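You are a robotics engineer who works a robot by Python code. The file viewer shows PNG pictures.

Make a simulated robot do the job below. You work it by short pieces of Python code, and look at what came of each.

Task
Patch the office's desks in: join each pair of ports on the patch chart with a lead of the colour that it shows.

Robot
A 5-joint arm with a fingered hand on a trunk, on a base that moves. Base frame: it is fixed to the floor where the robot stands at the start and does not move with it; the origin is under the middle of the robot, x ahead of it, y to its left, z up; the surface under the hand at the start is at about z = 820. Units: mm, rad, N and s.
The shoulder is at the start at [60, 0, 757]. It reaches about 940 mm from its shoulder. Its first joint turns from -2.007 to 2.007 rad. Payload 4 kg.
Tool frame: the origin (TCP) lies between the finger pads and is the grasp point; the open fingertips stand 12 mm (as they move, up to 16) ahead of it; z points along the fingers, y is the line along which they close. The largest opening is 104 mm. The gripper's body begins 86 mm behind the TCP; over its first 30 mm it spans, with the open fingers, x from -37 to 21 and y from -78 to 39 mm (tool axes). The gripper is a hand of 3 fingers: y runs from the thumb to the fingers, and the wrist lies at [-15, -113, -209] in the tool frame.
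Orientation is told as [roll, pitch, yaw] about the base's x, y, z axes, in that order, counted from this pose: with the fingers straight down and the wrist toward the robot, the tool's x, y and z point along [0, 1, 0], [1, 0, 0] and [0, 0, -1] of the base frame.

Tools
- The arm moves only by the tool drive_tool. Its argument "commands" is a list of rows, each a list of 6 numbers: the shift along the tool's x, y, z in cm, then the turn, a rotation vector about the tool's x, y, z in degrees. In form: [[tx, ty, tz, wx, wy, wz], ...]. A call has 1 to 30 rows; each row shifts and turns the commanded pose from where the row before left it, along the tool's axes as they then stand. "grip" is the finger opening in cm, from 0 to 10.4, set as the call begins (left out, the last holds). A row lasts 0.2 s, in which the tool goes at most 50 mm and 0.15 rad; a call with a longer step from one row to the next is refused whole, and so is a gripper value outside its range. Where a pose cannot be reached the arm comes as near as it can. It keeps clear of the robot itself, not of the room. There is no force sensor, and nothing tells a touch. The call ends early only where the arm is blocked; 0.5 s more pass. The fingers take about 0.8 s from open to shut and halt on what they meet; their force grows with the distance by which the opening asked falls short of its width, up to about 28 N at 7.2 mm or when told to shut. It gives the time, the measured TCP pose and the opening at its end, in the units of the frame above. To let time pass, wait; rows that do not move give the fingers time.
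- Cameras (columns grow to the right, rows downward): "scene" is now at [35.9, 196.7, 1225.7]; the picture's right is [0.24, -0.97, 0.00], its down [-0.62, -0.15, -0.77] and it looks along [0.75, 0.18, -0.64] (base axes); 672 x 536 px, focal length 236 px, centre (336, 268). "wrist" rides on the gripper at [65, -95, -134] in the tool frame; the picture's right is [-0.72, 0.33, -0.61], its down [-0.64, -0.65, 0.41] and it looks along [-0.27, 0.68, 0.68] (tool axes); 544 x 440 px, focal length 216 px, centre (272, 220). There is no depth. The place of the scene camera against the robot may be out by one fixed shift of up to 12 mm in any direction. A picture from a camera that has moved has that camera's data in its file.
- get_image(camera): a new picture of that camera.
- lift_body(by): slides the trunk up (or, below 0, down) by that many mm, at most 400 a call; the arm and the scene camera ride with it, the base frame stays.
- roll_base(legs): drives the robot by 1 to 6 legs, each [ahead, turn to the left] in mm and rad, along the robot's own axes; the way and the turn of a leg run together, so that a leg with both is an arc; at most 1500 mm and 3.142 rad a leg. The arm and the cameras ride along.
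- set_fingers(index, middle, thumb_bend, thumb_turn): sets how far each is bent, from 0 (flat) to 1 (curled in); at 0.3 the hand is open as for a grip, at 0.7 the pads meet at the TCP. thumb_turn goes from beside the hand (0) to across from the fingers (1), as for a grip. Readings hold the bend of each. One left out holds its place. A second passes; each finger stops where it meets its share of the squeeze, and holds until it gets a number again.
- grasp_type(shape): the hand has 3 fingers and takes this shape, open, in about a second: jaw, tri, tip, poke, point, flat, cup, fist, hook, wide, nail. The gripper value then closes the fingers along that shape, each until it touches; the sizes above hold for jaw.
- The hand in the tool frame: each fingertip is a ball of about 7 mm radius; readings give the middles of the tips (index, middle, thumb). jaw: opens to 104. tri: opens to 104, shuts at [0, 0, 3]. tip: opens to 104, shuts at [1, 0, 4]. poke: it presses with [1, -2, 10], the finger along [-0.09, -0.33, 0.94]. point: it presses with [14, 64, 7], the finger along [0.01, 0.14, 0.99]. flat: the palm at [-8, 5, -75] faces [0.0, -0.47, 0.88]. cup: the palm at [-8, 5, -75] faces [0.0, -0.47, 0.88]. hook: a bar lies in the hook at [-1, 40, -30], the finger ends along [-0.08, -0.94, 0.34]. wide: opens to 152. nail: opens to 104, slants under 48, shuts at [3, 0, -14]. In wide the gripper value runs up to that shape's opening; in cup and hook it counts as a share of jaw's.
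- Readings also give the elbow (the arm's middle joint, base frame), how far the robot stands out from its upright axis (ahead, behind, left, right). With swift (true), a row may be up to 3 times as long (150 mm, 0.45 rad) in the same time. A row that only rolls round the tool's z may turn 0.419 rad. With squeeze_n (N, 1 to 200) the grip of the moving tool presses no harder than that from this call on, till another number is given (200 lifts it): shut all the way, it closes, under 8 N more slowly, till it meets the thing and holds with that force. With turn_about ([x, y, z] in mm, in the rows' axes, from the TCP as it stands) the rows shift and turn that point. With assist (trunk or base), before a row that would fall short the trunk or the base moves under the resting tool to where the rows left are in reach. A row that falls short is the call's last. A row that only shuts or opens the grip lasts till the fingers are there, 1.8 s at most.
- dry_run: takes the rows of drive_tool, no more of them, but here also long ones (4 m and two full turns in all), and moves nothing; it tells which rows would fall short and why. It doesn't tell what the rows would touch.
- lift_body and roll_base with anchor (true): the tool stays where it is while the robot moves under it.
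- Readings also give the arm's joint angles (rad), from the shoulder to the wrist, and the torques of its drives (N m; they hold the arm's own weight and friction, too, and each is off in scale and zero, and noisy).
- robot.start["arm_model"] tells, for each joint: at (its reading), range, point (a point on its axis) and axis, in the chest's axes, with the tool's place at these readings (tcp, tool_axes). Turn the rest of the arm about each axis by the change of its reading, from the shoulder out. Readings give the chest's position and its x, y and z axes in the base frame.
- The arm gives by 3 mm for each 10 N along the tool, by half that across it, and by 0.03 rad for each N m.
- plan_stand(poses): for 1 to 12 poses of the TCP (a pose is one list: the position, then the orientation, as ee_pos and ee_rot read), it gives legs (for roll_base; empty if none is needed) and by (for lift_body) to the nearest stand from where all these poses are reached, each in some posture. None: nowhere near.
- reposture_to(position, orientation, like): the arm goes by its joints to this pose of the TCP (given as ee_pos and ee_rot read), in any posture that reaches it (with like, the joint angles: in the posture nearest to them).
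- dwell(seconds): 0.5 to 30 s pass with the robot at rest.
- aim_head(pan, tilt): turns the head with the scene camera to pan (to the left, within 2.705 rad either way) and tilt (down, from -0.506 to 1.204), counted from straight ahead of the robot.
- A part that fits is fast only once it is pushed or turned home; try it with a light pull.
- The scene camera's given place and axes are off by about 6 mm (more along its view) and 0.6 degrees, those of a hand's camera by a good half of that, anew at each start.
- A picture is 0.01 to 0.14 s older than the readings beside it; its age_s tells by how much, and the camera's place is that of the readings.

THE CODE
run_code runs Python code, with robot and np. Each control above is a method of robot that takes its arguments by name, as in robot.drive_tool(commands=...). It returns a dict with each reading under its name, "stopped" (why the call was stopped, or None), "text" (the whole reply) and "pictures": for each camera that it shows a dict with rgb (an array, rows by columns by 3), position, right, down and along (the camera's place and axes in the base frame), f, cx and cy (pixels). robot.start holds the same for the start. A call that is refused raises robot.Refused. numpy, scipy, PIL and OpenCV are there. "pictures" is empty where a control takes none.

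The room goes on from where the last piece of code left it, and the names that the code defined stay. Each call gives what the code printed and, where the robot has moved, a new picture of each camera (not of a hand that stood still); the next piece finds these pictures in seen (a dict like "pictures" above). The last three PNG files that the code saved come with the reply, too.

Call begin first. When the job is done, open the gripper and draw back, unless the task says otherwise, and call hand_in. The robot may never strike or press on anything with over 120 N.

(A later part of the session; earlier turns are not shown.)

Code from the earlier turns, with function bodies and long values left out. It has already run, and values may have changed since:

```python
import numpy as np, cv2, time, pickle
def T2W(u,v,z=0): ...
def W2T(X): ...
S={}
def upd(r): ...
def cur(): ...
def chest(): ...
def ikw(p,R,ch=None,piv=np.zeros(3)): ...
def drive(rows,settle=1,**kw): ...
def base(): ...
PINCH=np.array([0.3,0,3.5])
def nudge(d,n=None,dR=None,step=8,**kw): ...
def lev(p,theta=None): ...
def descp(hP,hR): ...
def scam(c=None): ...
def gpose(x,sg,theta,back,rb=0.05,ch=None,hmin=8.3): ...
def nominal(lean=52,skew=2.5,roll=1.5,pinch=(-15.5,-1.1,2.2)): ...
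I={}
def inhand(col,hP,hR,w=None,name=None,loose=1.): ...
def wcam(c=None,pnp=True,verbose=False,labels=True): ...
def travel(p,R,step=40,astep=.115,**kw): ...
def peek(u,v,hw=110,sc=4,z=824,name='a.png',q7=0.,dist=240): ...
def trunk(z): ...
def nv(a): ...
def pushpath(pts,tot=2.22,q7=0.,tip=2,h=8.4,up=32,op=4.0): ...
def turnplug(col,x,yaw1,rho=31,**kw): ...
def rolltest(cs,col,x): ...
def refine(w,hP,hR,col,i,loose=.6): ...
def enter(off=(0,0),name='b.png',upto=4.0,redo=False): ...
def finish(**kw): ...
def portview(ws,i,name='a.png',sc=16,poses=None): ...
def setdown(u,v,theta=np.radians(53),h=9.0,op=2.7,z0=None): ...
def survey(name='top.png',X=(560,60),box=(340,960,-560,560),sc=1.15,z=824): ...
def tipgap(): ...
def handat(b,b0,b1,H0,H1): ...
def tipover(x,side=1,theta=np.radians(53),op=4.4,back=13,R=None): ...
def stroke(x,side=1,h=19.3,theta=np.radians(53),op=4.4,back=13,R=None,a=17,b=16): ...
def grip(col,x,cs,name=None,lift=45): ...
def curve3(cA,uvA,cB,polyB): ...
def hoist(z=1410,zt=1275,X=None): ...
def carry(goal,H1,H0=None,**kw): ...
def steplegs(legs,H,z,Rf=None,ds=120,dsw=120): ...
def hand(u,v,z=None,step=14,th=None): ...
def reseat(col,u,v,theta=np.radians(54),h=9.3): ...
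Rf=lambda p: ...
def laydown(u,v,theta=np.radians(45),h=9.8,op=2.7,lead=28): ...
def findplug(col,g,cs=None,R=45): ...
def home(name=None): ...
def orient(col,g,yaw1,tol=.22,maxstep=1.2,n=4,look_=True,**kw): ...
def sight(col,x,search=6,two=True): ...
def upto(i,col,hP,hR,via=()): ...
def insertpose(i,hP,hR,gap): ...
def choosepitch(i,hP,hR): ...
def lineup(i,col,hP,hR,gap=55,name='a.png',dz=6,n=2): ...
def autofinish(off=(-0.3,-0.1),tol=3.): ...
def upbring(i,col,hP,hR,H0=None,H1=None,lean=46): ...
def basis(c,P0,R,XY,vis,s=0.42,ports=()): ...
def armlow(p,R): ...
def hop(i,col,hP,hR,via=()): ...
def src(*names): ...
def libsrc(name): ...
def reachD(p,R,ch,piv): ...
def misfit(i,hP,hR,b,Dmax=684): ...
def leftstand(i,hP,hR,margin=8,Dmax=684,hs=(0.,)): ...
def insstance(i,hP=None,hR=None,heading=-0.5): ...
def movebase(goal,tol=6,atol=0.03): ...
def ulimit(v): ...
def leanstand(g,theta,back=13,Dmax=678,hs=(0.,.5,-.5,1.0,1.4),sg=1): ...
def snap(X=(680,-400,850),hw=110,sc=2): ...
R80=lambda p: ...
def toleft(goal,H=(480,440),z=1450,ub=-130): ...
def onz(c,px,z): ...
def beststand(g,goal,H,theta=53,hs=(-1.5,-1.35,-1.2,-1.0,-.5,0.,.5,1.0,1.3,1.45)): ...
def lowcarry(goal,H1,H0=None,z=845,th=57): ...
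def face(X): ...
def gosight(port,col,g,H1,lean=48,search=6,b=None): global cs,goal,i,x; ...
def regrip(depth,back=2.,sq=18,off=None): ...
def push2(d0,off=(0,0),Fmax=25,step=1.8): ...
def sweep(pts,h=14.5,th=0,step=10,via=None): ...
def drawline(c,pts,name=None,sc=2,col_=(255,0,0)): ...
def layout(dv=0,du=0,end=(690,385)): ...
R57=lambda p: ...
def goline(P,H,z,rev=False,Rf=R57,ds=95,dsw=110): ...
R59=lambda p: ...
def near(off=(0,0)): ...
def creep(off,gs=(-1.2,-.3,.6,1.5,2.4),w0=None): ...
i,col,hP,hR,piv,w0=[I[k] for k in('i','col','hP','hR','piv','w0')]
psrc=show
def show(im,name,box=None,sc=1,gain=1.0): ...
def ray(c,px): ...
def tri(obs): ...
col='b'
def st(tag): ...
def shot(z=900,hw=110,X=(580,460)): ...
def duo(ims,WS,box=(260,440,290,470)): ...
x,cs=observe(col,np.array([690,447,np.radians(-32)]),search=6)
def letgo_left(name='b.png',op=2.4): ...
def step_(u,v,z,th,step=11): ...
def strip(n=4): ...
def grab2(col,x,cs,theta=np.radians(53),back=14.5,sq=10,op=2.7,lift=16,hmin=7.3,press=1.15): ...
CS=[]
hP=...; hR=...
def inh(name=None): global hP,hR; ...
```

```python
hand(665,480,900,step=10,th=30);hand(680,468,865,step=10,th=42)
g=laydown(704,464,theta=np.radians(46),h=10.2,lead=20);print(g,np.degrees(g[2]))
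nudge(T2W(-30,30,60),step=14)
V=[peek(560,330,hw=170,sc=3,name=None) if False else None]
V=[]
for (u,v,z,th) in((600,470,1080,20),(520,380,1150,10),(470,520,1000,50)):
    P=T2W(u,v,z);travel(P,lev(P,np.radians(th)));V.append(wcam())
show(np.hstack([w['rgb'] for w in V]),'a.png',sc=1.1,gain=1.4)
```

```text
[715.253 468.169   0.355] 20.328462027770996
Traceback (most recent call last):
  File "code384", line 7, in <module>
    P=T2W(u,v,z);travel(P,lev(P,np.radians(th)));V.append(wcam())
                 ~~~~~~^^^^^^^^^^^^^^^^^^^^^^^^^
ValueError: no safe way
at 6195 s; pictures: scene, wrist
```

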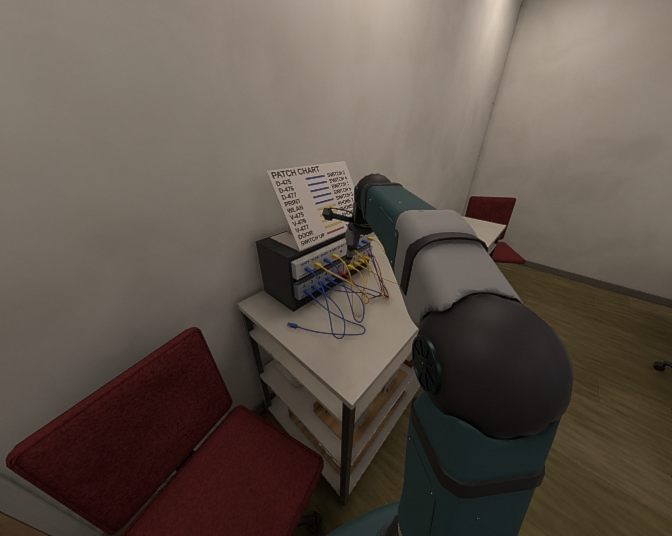

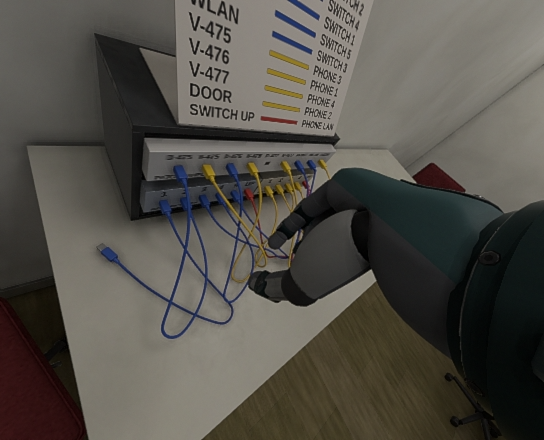

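```python
c=scam();V.append(c)
show(V[0],'a.png',sc=2.4,gain=1.4);show(V[1],'b.png',box=(80,150,340,350),sc=5,gain=1.5);show(c,'c.png',box=(280,250,400,350),sc=10,gain=1.4)
```

```text
at 6195 s; pictures: a.png, b.png, c.png
```

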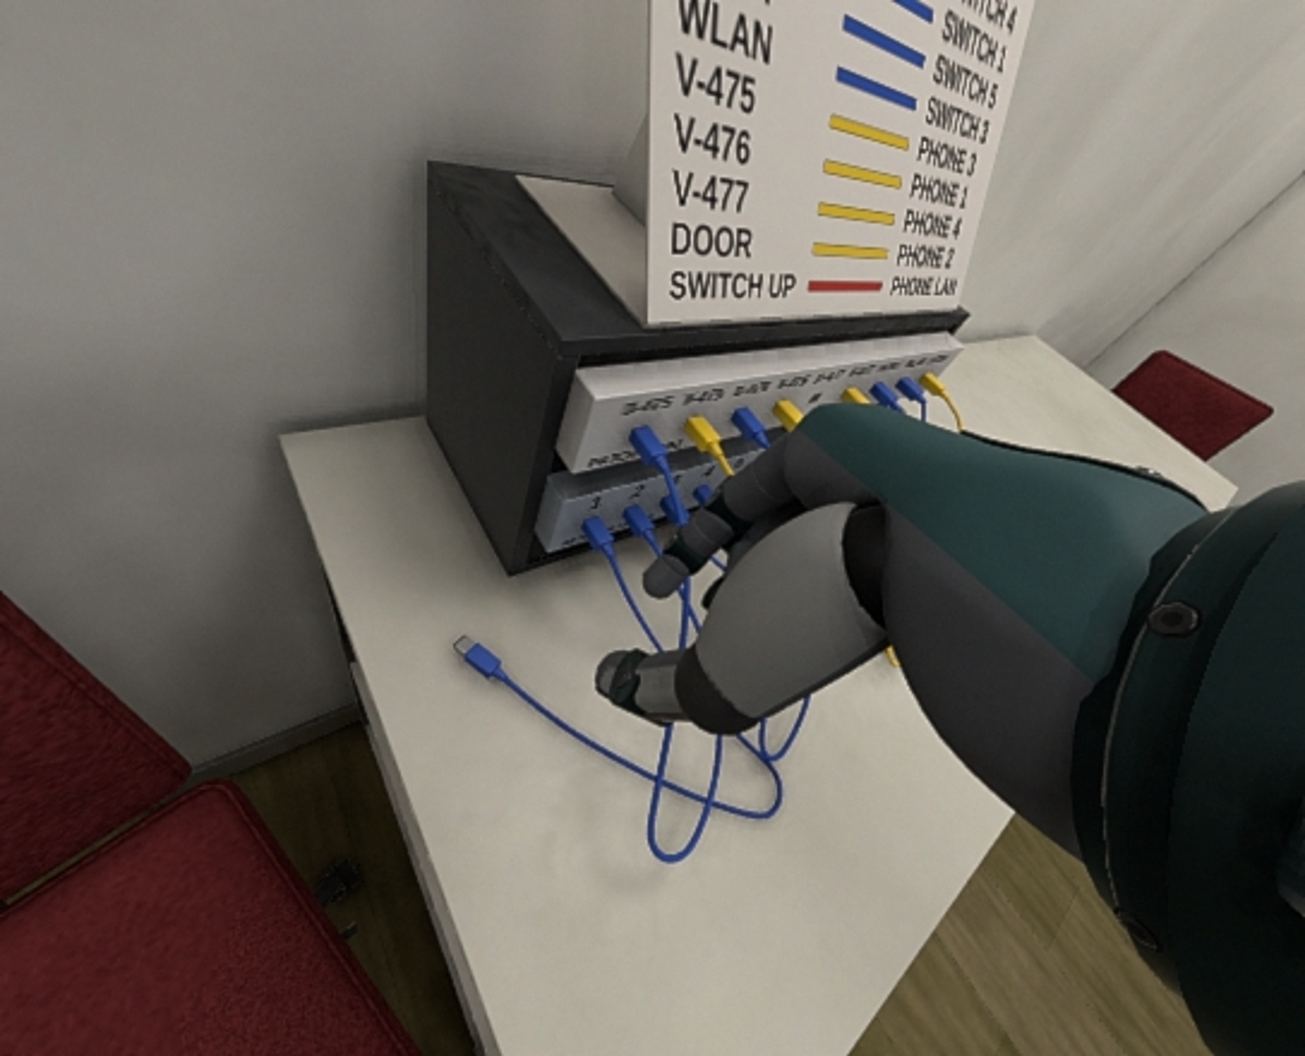

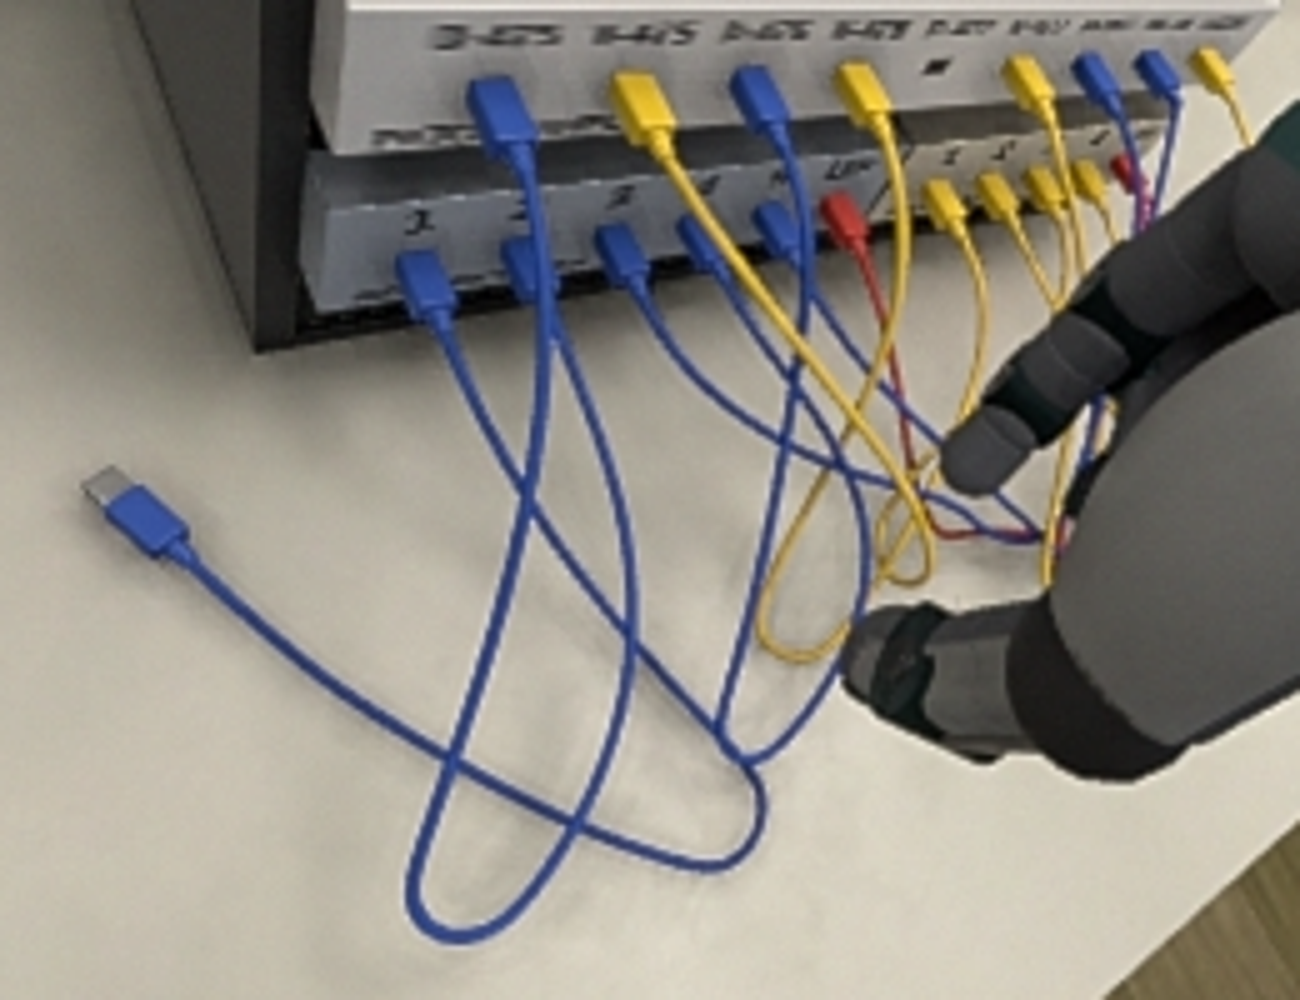

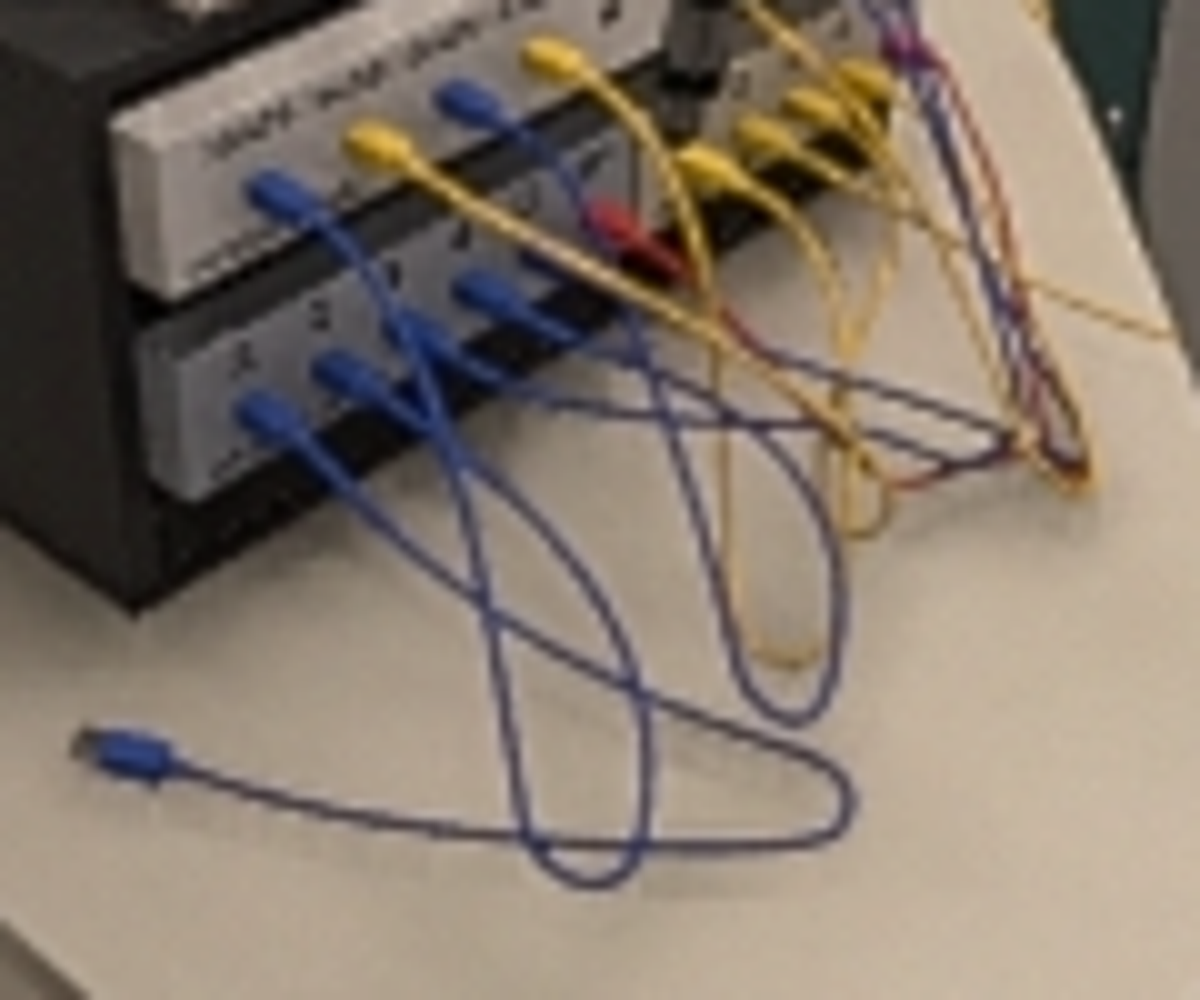

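```python
b_=lambda p:(80+p[0]/5,150+p[1]/5);c_=lambda p:(280+p[0]/10,250+p[1]/10)
for n,pb,pc in (('S4 tip',(745,762),(790,722)),('D475 tip',(458,938),(595,885)),('new apex',(745,850),(848,815)),('V476 tip',(800,660),(785,660)),('V475 tip',(908,582),(860,535))):
    X,e=tri([(V[1],b_(pb)),(V[2],c_(pc))]);print(n,np.round(X),e)
print(CS[-1]['position'])
```

```text
S4 tip [523. 302. 847.] [array([-0.6, -0.1]), array([ 0.3, -0.1])]
D475 tip [515. 421. 863.] [array([-0.5, -0.1]), array([ 0.2, -0. ])]
new apex [493. 307. 824.] [array([-0.1, -0. ]), array([ 0.1, -0. ])]
V476 tip [557. 253. 827.] [array([-2.3, -0.4]), array([ 1.3, -0.5])]
V475 tip [565. 196. 851.] [array([-1.9, -0.2]), array([ 1. , -0.5])]
[-236.1  823.5 1459.8]
at 6195 s; pictures: none, as the robot has not moved
```

```python
x=findplug(col,np.array([718,470,np.radians(22)]),[V[0],V[1]],R=25)
gosight('D477','b',x,(680,490),lean=50,b=base())
y=x.copy();y[3:]=0;print('flat skew',np.degrees(gpose(y,1,np.radians(53),15,0.)[2]))
ch=list(chest());ch[0]=ch[0]+[0,0,95]
for a in((540,460,1080,90),(505,400,1170,100),(500,320,1200,105),(520,230,1190,100),(570,185,1130,85)):
    P=T2W(*a[:3]);print(a,ikw(P,lev(P,np.radians(a[3])),tuple(ch))[:2])
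```

```text
found [715.842 470.821] 23.691954343920575 [np.float64(0.1)]
goal [ 50.    743.139  -0.5  ]
plug [715.7 470.1] yaw 23.8 lift -1.0 pitch -0.0 roll 0.4 rms 0.08
[(np.float64(0.084), 0), (np.float64(0.09), 108), (np.float64(0.091), -45), (np.float64(0.15), 58)]
[715.7 470.1] yaw 23.8 lift -1.0 pitch -0.0 roll 0.4 skew -6.7
flat skew -6.570218117433962
(540, 460, 1080, 90) (array([ 0.097,  0.247,  2.567, -1.244,  1.571]), False)
(505, 400, 1170, 100) (array([ 0.23 ,  0.079,  2.523, -1.172,  1.677]), True)
(500, 320, 1200, 105) (array([ 0.341,  0.169,  2.347, -1.154,  1.731]), True)
(520, 230, 1190, 100) (array([ 0.414,  0.323,  2.091, -0.982,  1.677]), True)
(570, 185, 1130, 85) (array([ 0.4  ,  0.474,  1.868, -0.702,  1.518]), True)
at 6202 s; pictures: scene, wrist, a.png
```

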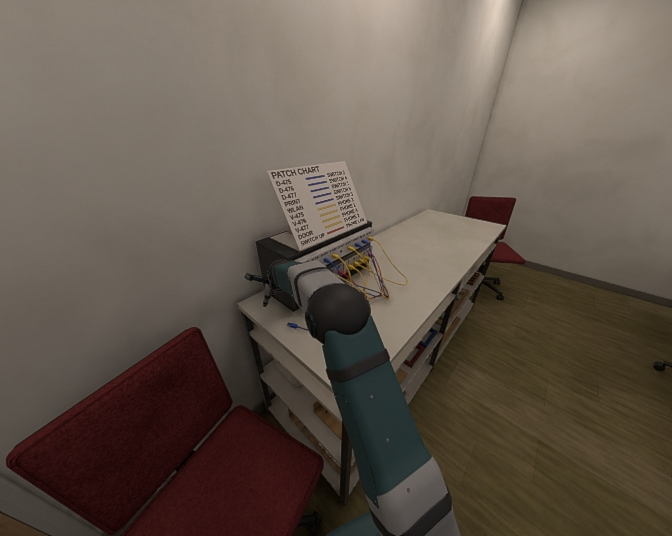

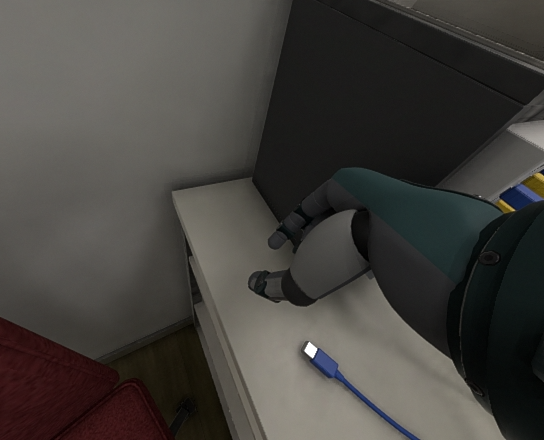

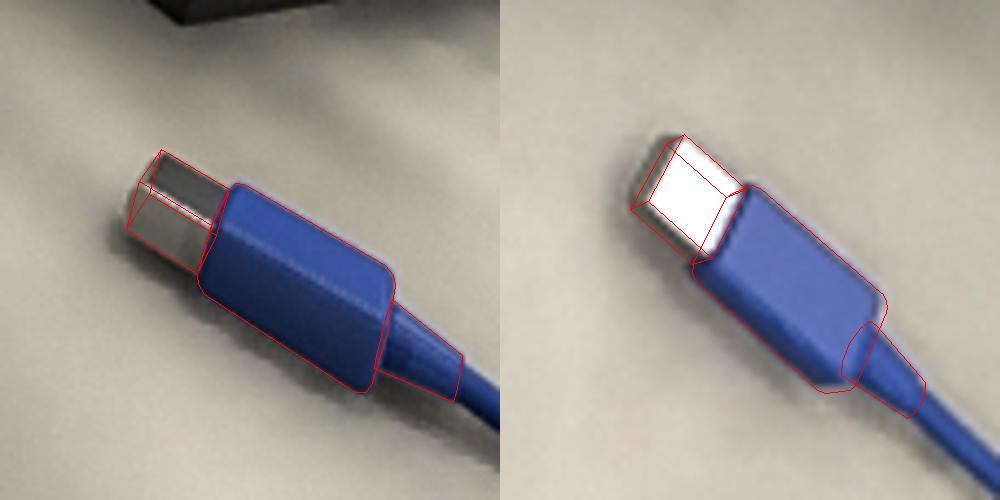

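```python
hP,hR=grab2(col,x,cs,back=15.6);hP,hR,w=inhand(col,hP,hR,name='b.png');print(tipgap())
for sq in (16,22):
    drive([[0]*6]*4,grip=0,squeeze_n=sq);hP,hR,w=inhand(col,hP,hR,name='c.png');print(sq,tipgap())
upd(robot.dwell(seconds=2));hP,hR,w=inhand(col,hP,hR,name='c.png');print(tipgap())
```

```text
skew -6.6
[715.8 470.2] [24.   0.2  0.4] -0.9
  e [ 0.5 -0.3 -1.4] t 0.16
  e [ 0.8 -0.8 -1. ] t 0.18
  e [-0.7  0.5 -0.8] t 0.92
before closing: pinch [-15.16  -0.7    2.19] skew -6.7 roll 0.0 lean 52.9 wrist 0.92
opening 11.3 [[0.5, 12.8, 3.8], [0.7, -14.2, 3.5]]
in hand: pinch [-15.96  -0.39   2.55] skew -4.8 roll 1.8 lean 54.4 rms 15 | prior pinch [-15.15  -0.16   2.19] skew -2.0 roll 0.0 lean 52.9
27.0
in hand: pinch [-16.47  -0.18   2.62] skew -4.3 roll 0.5 lean 53.2 rms 14 | prior pinch [-15.17   0.14   2.19] skew -2.0 roll 0.0 lean 52.9
16 24.6
in hand: pinch [-15.83  -0.53   2.39] skew -2.8 roll 0.3 lean 52.6 rms 13 | prior pinch [-15.12  -0.51   2.19] skew -2.0 roll 0.0 lean 52.9
22 23.299999999999997
in hand: pinch [-15.82  -0.53   2.4 ] skew -2.8 roll 0.2 lean 52.6 rms 13 | prior pinch [-15.12  -0.51   2.19] skew -2.0 roll 0.0 lean 52.9
23.299999999999997
at 6219 s; pictures: scene, wrist, b.png, c.png
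```

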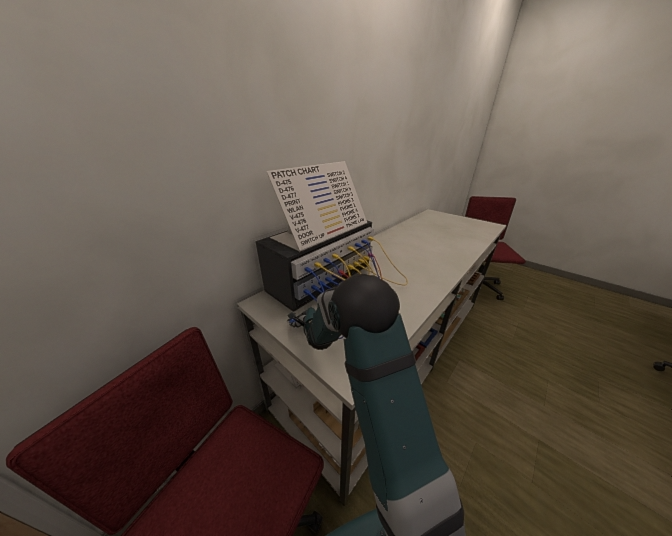

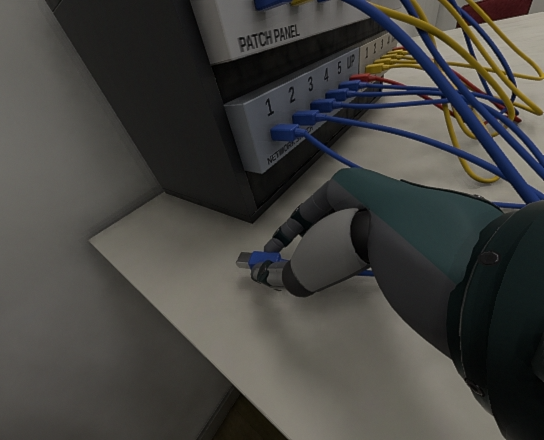

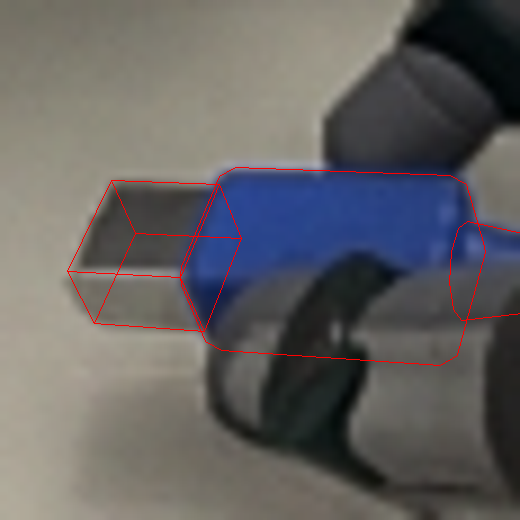

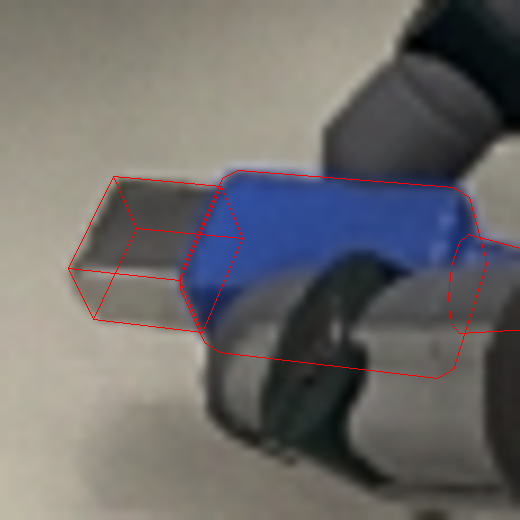

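```python
def st(tag): 
    print(tag,np.round(W2T(cur()[0])),'gap %.1f'%tipgap(),'t %.0f'%S['time_s']); assert tipgap()>20.5
WS=[];CS=[]
step_(660,492,880,66,13);step_(600,490,935,76,13);trunk(1070);step_(565,450,1085,85,13);step_(520,400,1175,97,13);step_(508,330,1210,102,13);hP,hR,w=inhand(col,hP,hR)
step_(520,225,1195,100,12);step_(555,165,1150,90,12);hP,hR,w=inhand(col,hP,hR,name='c.png')
strip(4);show(CS[-1],'b.png',box=(295,255,405,365),sc=8,gain=1.4)
```

```text
[660. 492. 880.] gap 23.3 t 6221
 [596. 490. 933.] gap 23.3 t 6223
 [ 565.  448. 1086.] gap 23.3 t 6226
 [ 520.  401. 1174.] gap 24.3 t 6228
 [ 508.  330. 1212.] gap 24.3 t 6231
in hand: pinch [-16.34   0.     2.22] skew -2.0 roll 2.4 lean 50.8 rms 22 | prior pinch [-15.14  -0.31   2.19] skew -2.0 roll 0.0 lean 52.9
 [ 520.  224. 1195.] gap 24.9 t 6233
 [ 555.  164. 1148.] gap 24.9 t 6235
in hand: pinch [-15.9   -0.48   2.72] skew -1.1 roll 0.7 lean 47.5 rms 24 | prior pinch [-15.11  -0.61   2.19] skew -2.0 roll 0.0 lean 52.9
at 6235 s; pictures: scene, wrist, c.png, a.png, b.png
```

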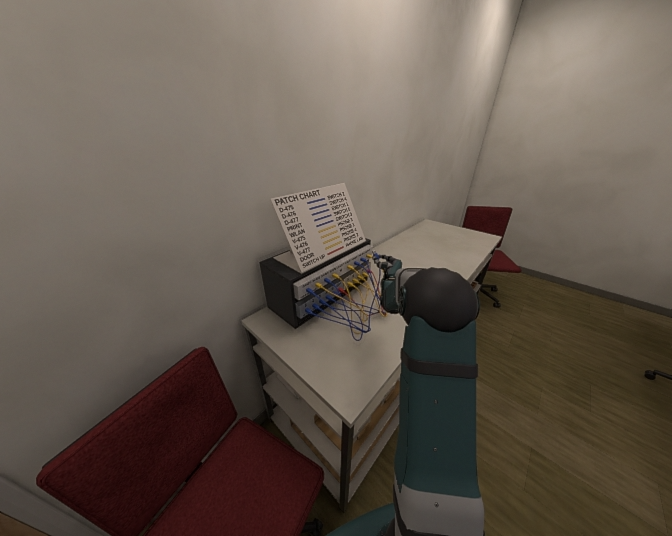

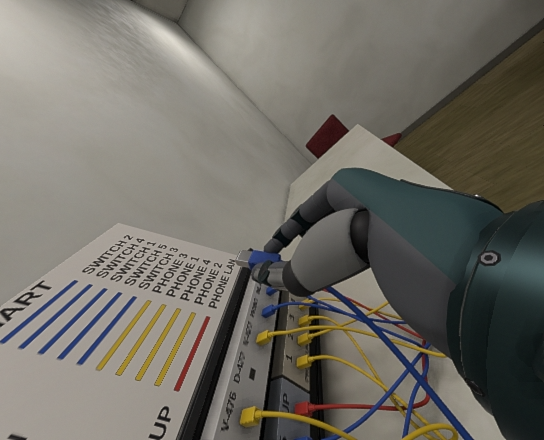

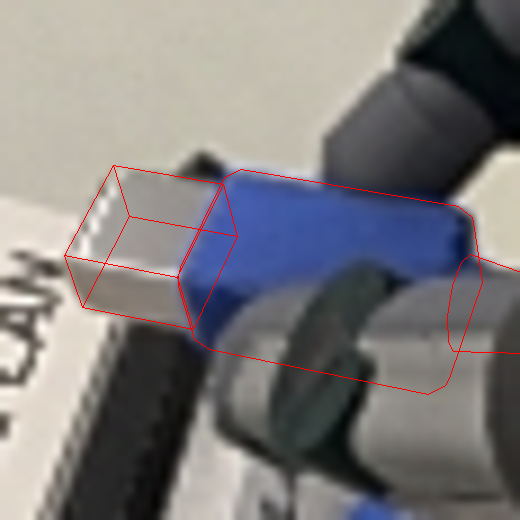

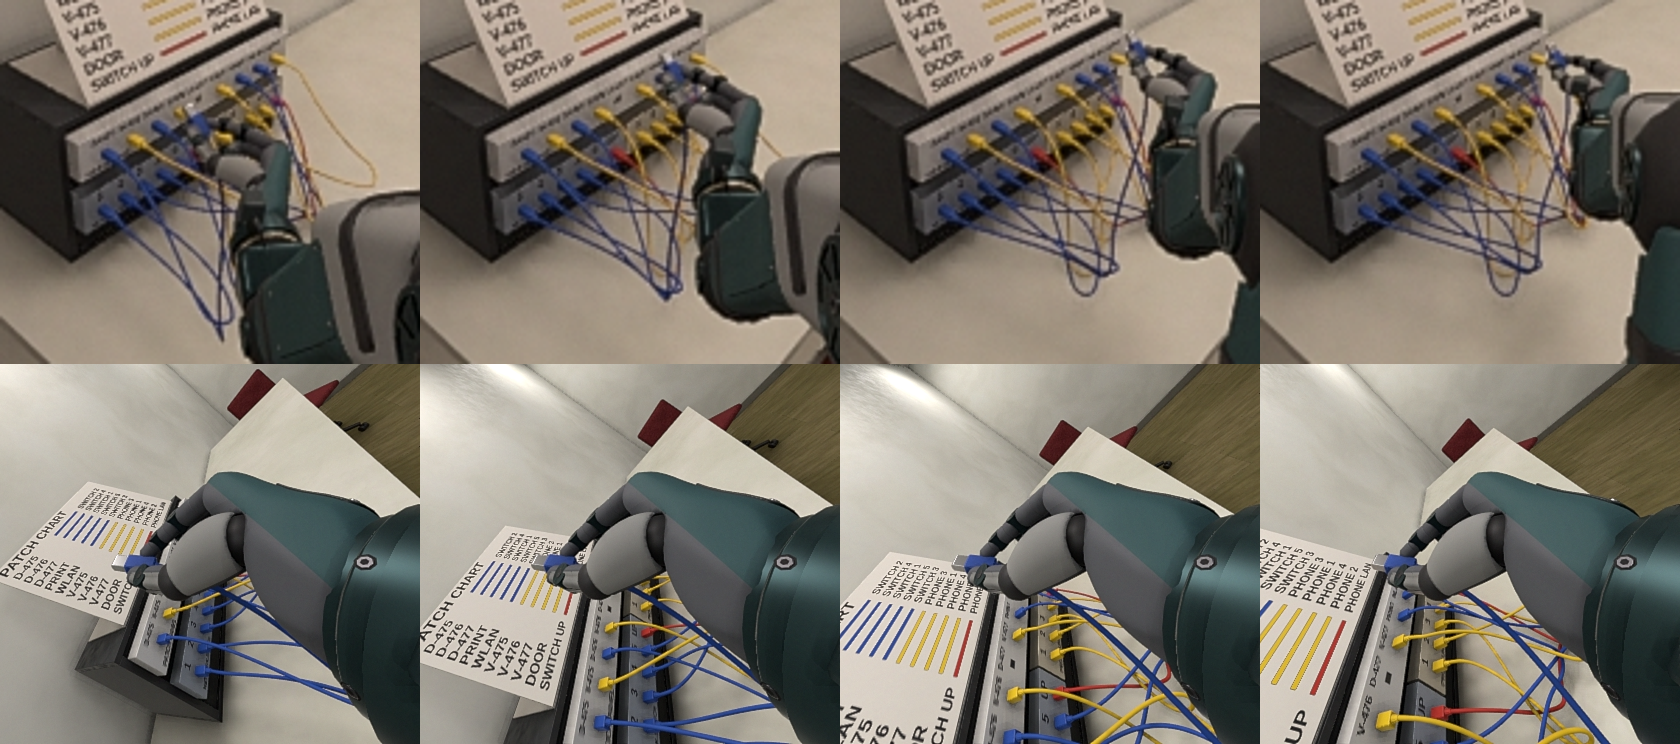

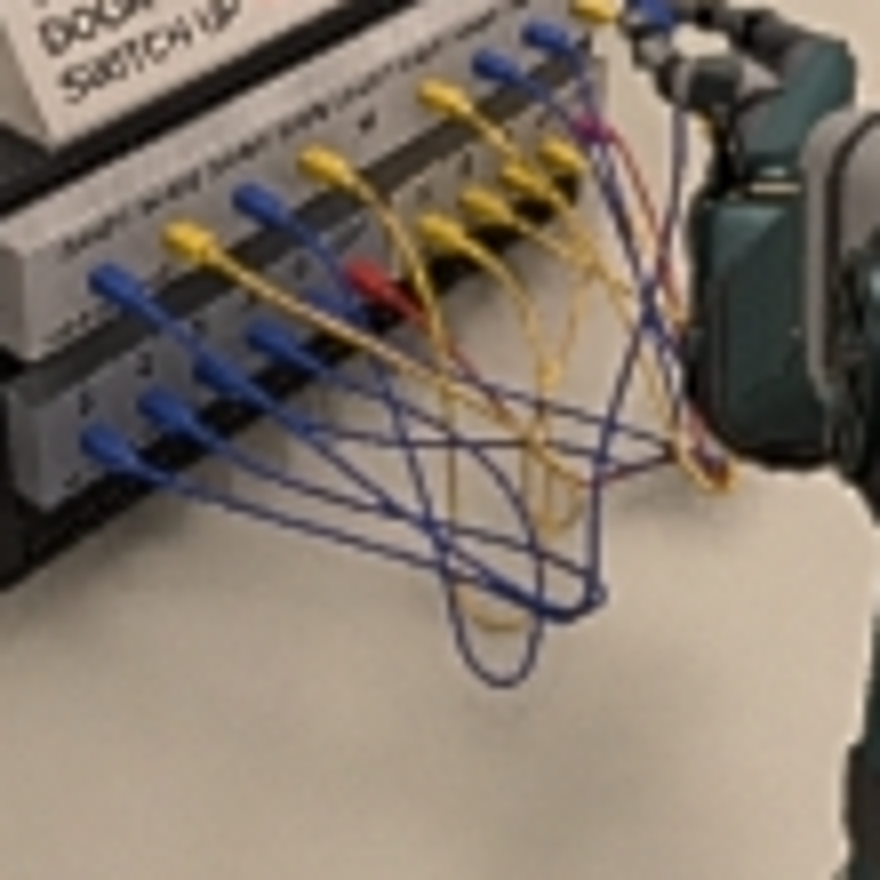

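```python
step_(575,140,1085,76,12);step_(600,140,1035,62,10);hP,hR,w=inhand(col,hP,hR);step_(655,155,1022,55,10);hP,hR,w=inhand(col,hP,hR,name='c.png')
strip(3);show(CS[-1],'b.png',box=(295,255,405,365),sc=8,gain=1.4);print(choosepitch(i,hP,hR))
```

```text
[ 573.  140. 1088.] gap 23.9 t 6239
 [ 600.  139. 1036.] gap 23.8 t 6240
in hand: pinch [-16.17  -0.33   2.08] skew 0.5 roll -0.9 lean 42.7 rms 21 | prior pinch [-15.12  -0.46   2.19] skew -2.0 roll 0.0 lean 52.9
 [ 656.  156. 1020.] gap 23.8 t 6242
in hand: pinch [-16.13  -0.34   2.31] skew -1.7 roll -0.6 lean 39.1 rms 18 | prior pinch [-15.12  -0.46   2.19] skew -2.0 roll 0.0 lean 52.9
(np.float64(2.5628447439688076), np.float64(0.061086523819801536), np.float64(-0.0638621839799984), array([ 1.636, -5.035,  2.891]))
at 6242 s; pictures: scene, wrist, c.png, a.png, b.png
```

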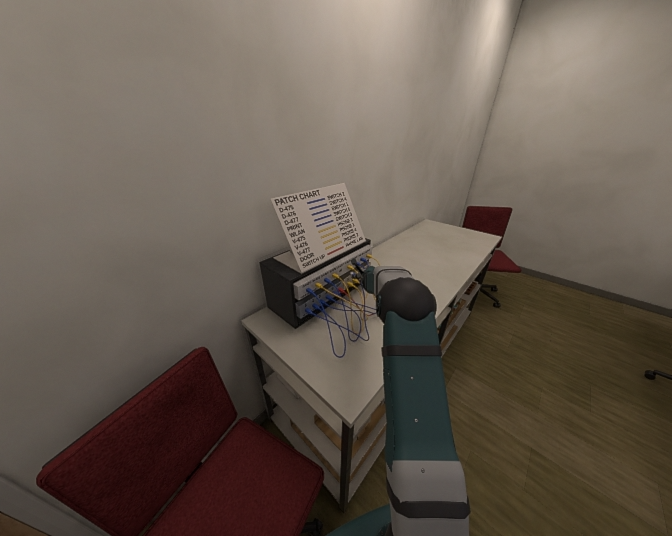

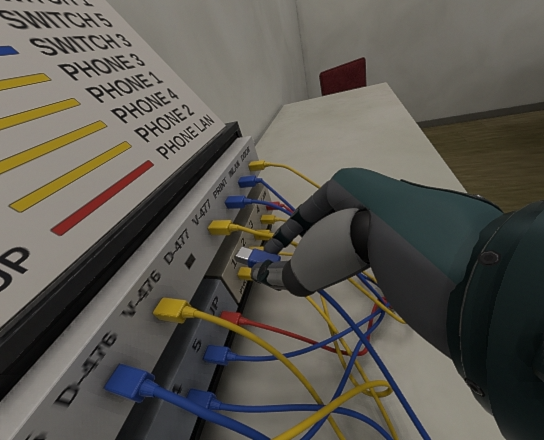

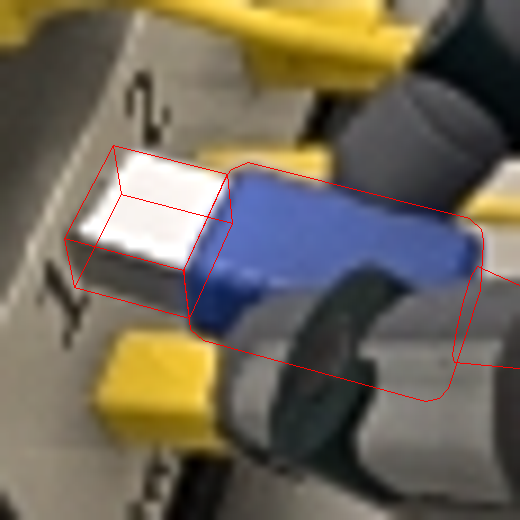

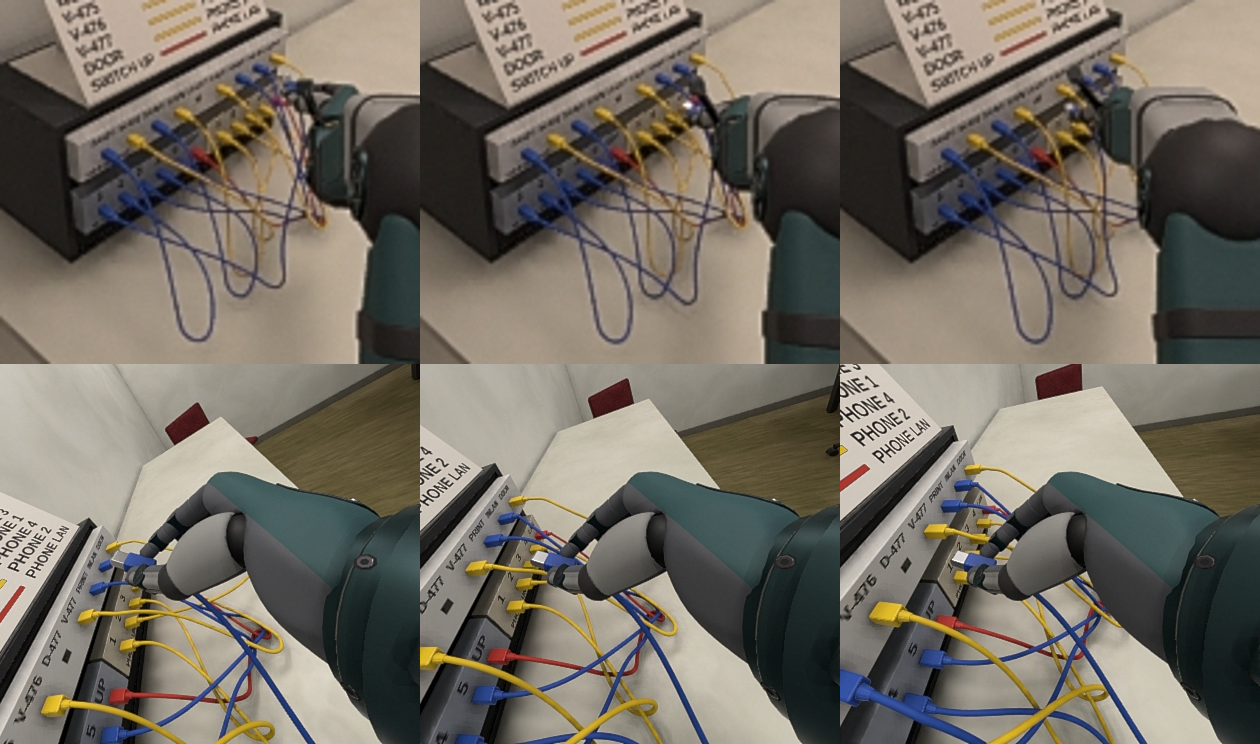

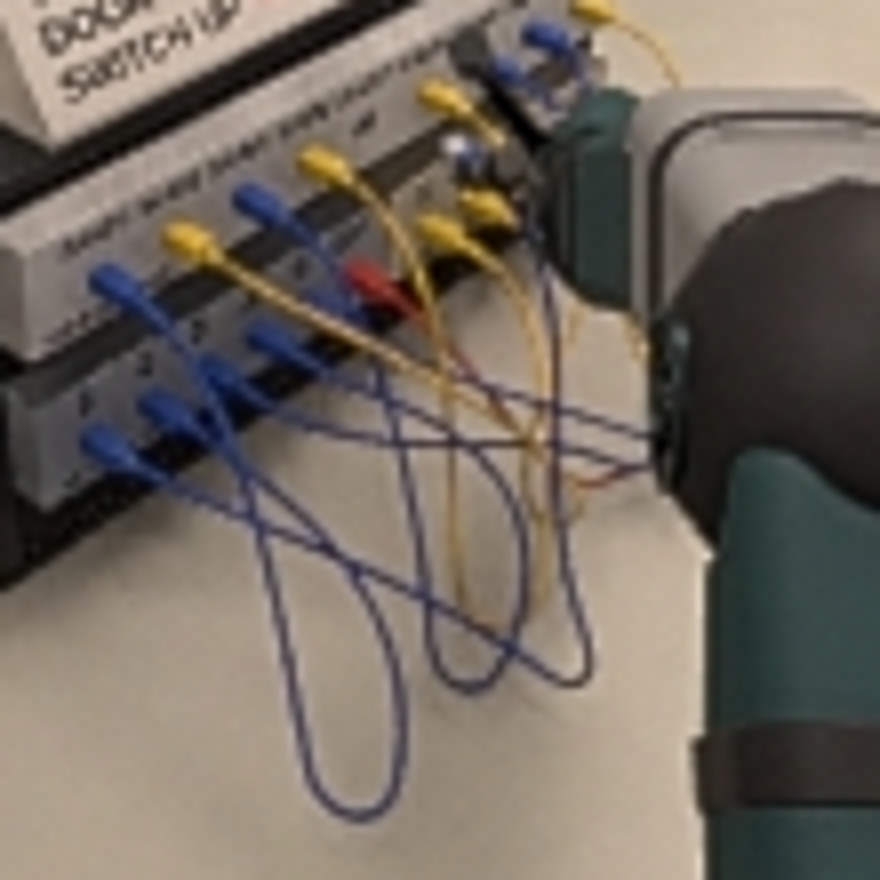

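```python
inh();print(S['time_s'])
hand(680,157,1012,step=8,th=49);inh()
for k in range(3):
    upd(robot.dwell(seconds=2));inh('c.png');print(S['time_s'],tipgap())
for n in ['feas','insertpose','choosepitch','servo','tipoff','shift','bodyshift','force','refine','portview']: psrc(n)
```

```text
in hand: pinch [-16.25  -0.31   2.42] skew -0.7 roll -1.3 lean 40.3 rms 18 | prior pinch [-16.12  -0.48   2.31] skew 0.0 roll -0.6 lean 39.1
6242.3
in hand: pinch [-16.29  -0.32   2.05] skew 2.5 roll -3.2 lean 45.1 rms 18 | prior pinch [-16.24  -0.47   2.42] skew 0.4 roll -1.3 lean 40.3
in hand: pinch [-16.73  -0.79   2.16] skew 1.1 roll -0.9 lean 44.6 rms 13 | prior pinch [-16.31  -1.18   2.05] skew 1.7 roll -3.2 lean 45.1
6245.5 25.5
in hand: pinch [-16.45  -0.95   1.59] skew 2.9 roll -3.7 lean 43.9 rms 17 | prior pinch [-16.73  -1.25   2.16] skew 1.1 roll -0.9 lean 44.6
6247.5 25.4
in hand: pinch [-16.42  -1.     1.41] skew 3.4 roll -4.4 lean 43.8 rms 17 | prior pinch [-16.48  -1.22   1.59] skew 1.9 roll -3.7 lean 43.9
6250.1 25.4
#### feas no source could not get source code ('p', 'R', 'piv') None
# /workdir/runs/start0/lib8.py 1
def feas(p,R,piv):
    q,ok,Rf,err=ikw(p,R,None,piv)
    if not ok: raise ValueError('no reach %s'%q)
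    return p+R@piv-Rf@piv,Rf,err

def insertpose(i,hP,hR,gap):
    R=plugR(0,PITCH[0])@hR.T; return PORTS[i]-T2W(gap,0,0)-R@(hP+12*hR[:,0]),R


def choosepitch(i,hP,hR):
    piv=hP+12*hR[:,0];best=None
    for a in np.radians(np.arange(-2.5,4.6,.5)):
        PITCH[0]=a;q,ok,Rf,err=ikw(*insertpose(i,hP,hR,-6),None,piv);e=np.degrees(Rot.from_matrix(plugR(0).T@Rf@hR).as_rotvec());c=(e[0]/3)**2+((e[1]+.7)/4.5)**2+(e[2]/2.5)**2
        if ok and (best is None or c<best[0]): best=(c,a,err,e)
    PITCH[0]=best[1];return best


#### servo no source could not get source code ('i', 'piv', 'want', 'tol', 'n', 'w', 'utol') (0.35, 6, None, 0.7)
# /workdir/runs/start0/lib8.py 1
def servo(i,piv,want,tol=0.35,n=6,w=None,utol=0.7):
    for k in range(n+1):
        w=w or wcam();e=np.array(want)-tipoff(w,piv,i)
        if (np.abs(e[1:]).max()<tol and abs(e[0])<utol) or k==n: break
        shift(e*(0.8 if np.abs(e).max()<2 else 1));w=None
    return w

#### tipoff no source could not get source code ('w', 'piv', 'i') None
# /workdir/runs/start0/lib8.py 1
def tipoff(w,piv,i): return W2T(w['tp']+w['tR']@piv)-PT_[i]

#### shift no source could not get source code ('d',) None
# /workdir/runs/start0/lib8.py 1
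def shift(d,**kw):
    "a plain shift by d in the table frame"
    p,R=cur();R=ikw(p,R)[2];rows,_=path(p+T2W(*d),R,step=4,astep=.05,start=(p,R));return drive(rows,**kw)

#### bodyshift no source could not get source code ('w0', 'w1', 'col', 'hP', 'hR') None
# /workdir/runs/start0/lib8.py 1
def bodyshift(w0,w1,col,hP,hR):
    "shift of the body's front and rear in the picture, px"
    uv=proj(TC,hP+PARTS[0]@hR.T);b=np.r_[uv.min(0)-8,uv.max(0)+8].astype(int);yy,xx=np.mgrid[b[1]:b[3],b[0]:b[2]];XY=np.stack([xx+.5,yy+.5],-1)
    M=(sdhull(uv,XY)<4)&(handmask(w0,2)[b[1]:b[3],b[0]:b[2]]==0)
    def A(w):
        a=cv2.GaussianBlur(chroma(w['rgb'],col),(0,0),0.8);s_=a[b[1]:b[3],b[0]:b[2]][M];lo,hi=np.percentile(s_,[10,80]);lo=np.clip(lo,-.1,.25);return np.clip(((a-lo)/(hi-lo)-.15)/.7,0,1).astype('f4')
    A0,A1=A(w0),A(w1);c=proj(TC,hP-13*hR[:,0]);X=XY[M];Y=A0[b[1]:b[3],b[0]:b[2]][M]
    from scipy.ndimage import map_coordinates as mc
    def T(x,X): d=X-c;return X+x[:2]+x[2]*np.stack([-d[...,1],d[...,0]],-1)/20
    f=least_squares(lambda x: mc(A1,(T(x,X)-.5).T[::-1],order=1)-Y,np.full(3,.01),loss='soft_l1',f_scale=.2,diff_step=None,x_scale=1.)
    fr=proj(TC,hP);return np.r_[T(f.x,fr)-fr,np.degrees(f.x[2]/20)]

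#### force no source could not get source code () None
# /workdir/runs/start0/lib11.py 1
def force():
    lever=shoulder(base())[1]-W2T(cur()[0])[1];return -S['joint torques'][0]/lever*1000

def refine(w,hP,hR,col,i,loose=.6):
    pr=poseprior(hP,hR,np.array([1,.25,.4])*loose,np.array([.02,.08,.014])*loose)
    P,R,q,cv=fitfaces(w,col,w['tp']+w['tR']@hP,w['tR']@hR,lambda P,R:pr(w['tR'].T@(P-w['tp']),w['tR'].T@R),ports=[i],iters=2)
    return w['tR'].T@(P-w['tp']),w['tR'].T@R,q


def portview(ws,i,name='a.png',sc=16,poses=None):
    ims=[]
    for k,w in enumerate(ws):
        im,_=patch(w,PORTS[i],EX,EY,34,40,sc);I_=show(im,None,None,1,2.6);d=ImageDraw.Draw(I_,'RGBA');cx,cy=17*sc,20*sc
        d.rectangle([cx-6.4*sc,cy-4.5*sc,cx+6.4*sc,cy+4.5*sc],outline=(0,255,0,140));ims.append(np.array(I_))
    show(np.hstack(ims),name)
at 6250 s; pictures: scene, wrist, c.png
```

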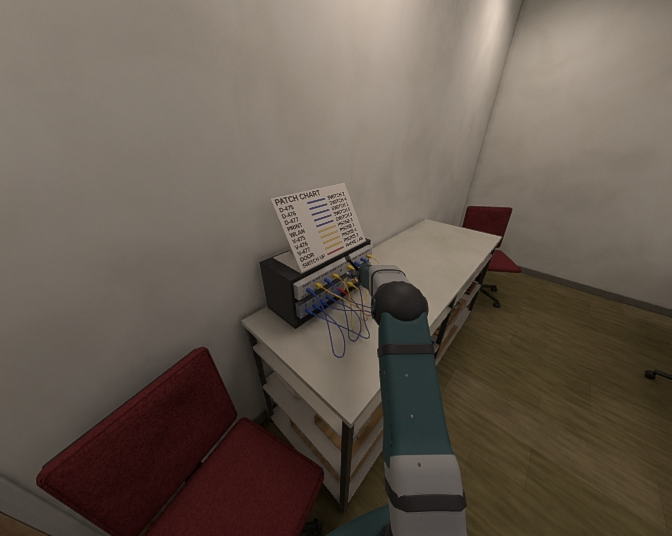

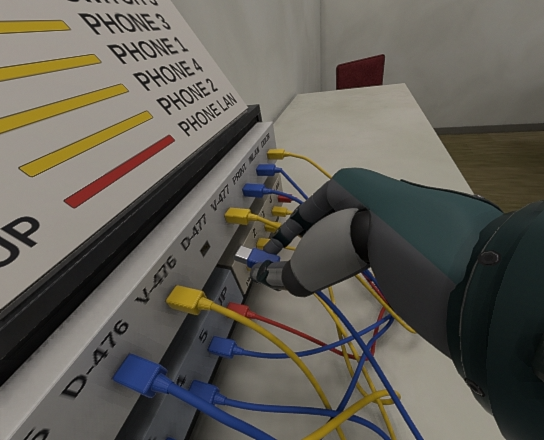

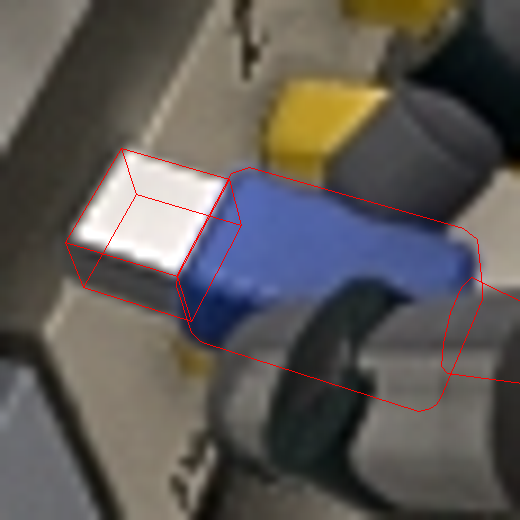

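```python
Pn,Rn=nominal(43,0);Pn=PINCH-Rn@np.array([-16.2,0,2.3]);print(descp(Pn,Rn));I['grasp']=(Pn,Rn)
hP,hR,w=inhand(col,Pn,Rn)
hP,hR=lineup(i,col,hP,hR,gap=22,dz=1,name='c.png',n=1);print(tipgap())
if I['misfit']<3: w=near((-0.2,0.0))
```

```text
pinch [-16.2   0.    2.3] skew 0.0 roll 0.0 lean 43.0
in hand: pinch [-16.4   -0.89   1.73] skew 2.5 roll -2.8 lean 42.5 rms 17 | prior pinch [-16.18  -1.26   2.3 ] skew 0.7 roll 0.0 lean 43.0
in hand: pinch [-16.5   -0.82   1.66] skew 1.9 roll -2.8 lean 41.1 rms 20 | prior pinch [-16.18  -1.26   2.3 ] skew 0.7 roll 0.0 lean 43.0
misfit 0.01 roll,pitch(down),yaw [ 0.1 -1.1  0.1] (array([0.275, 1.018, 0.806, 0.417, 1.031]), True)
25.4
near fit: pinch [-16.65  -0.77   1.67] skew 2.9 roll -3.3 lean 43.2 rms 20 tip moved [ 0.09 -0.51 -1.02]
[-1.613 -0.23   0.169] F -0.2 [-0.929  1.212 -0.604]
at 6254 s; pictures: scene, wrist, c.png, b.png, a.png
```

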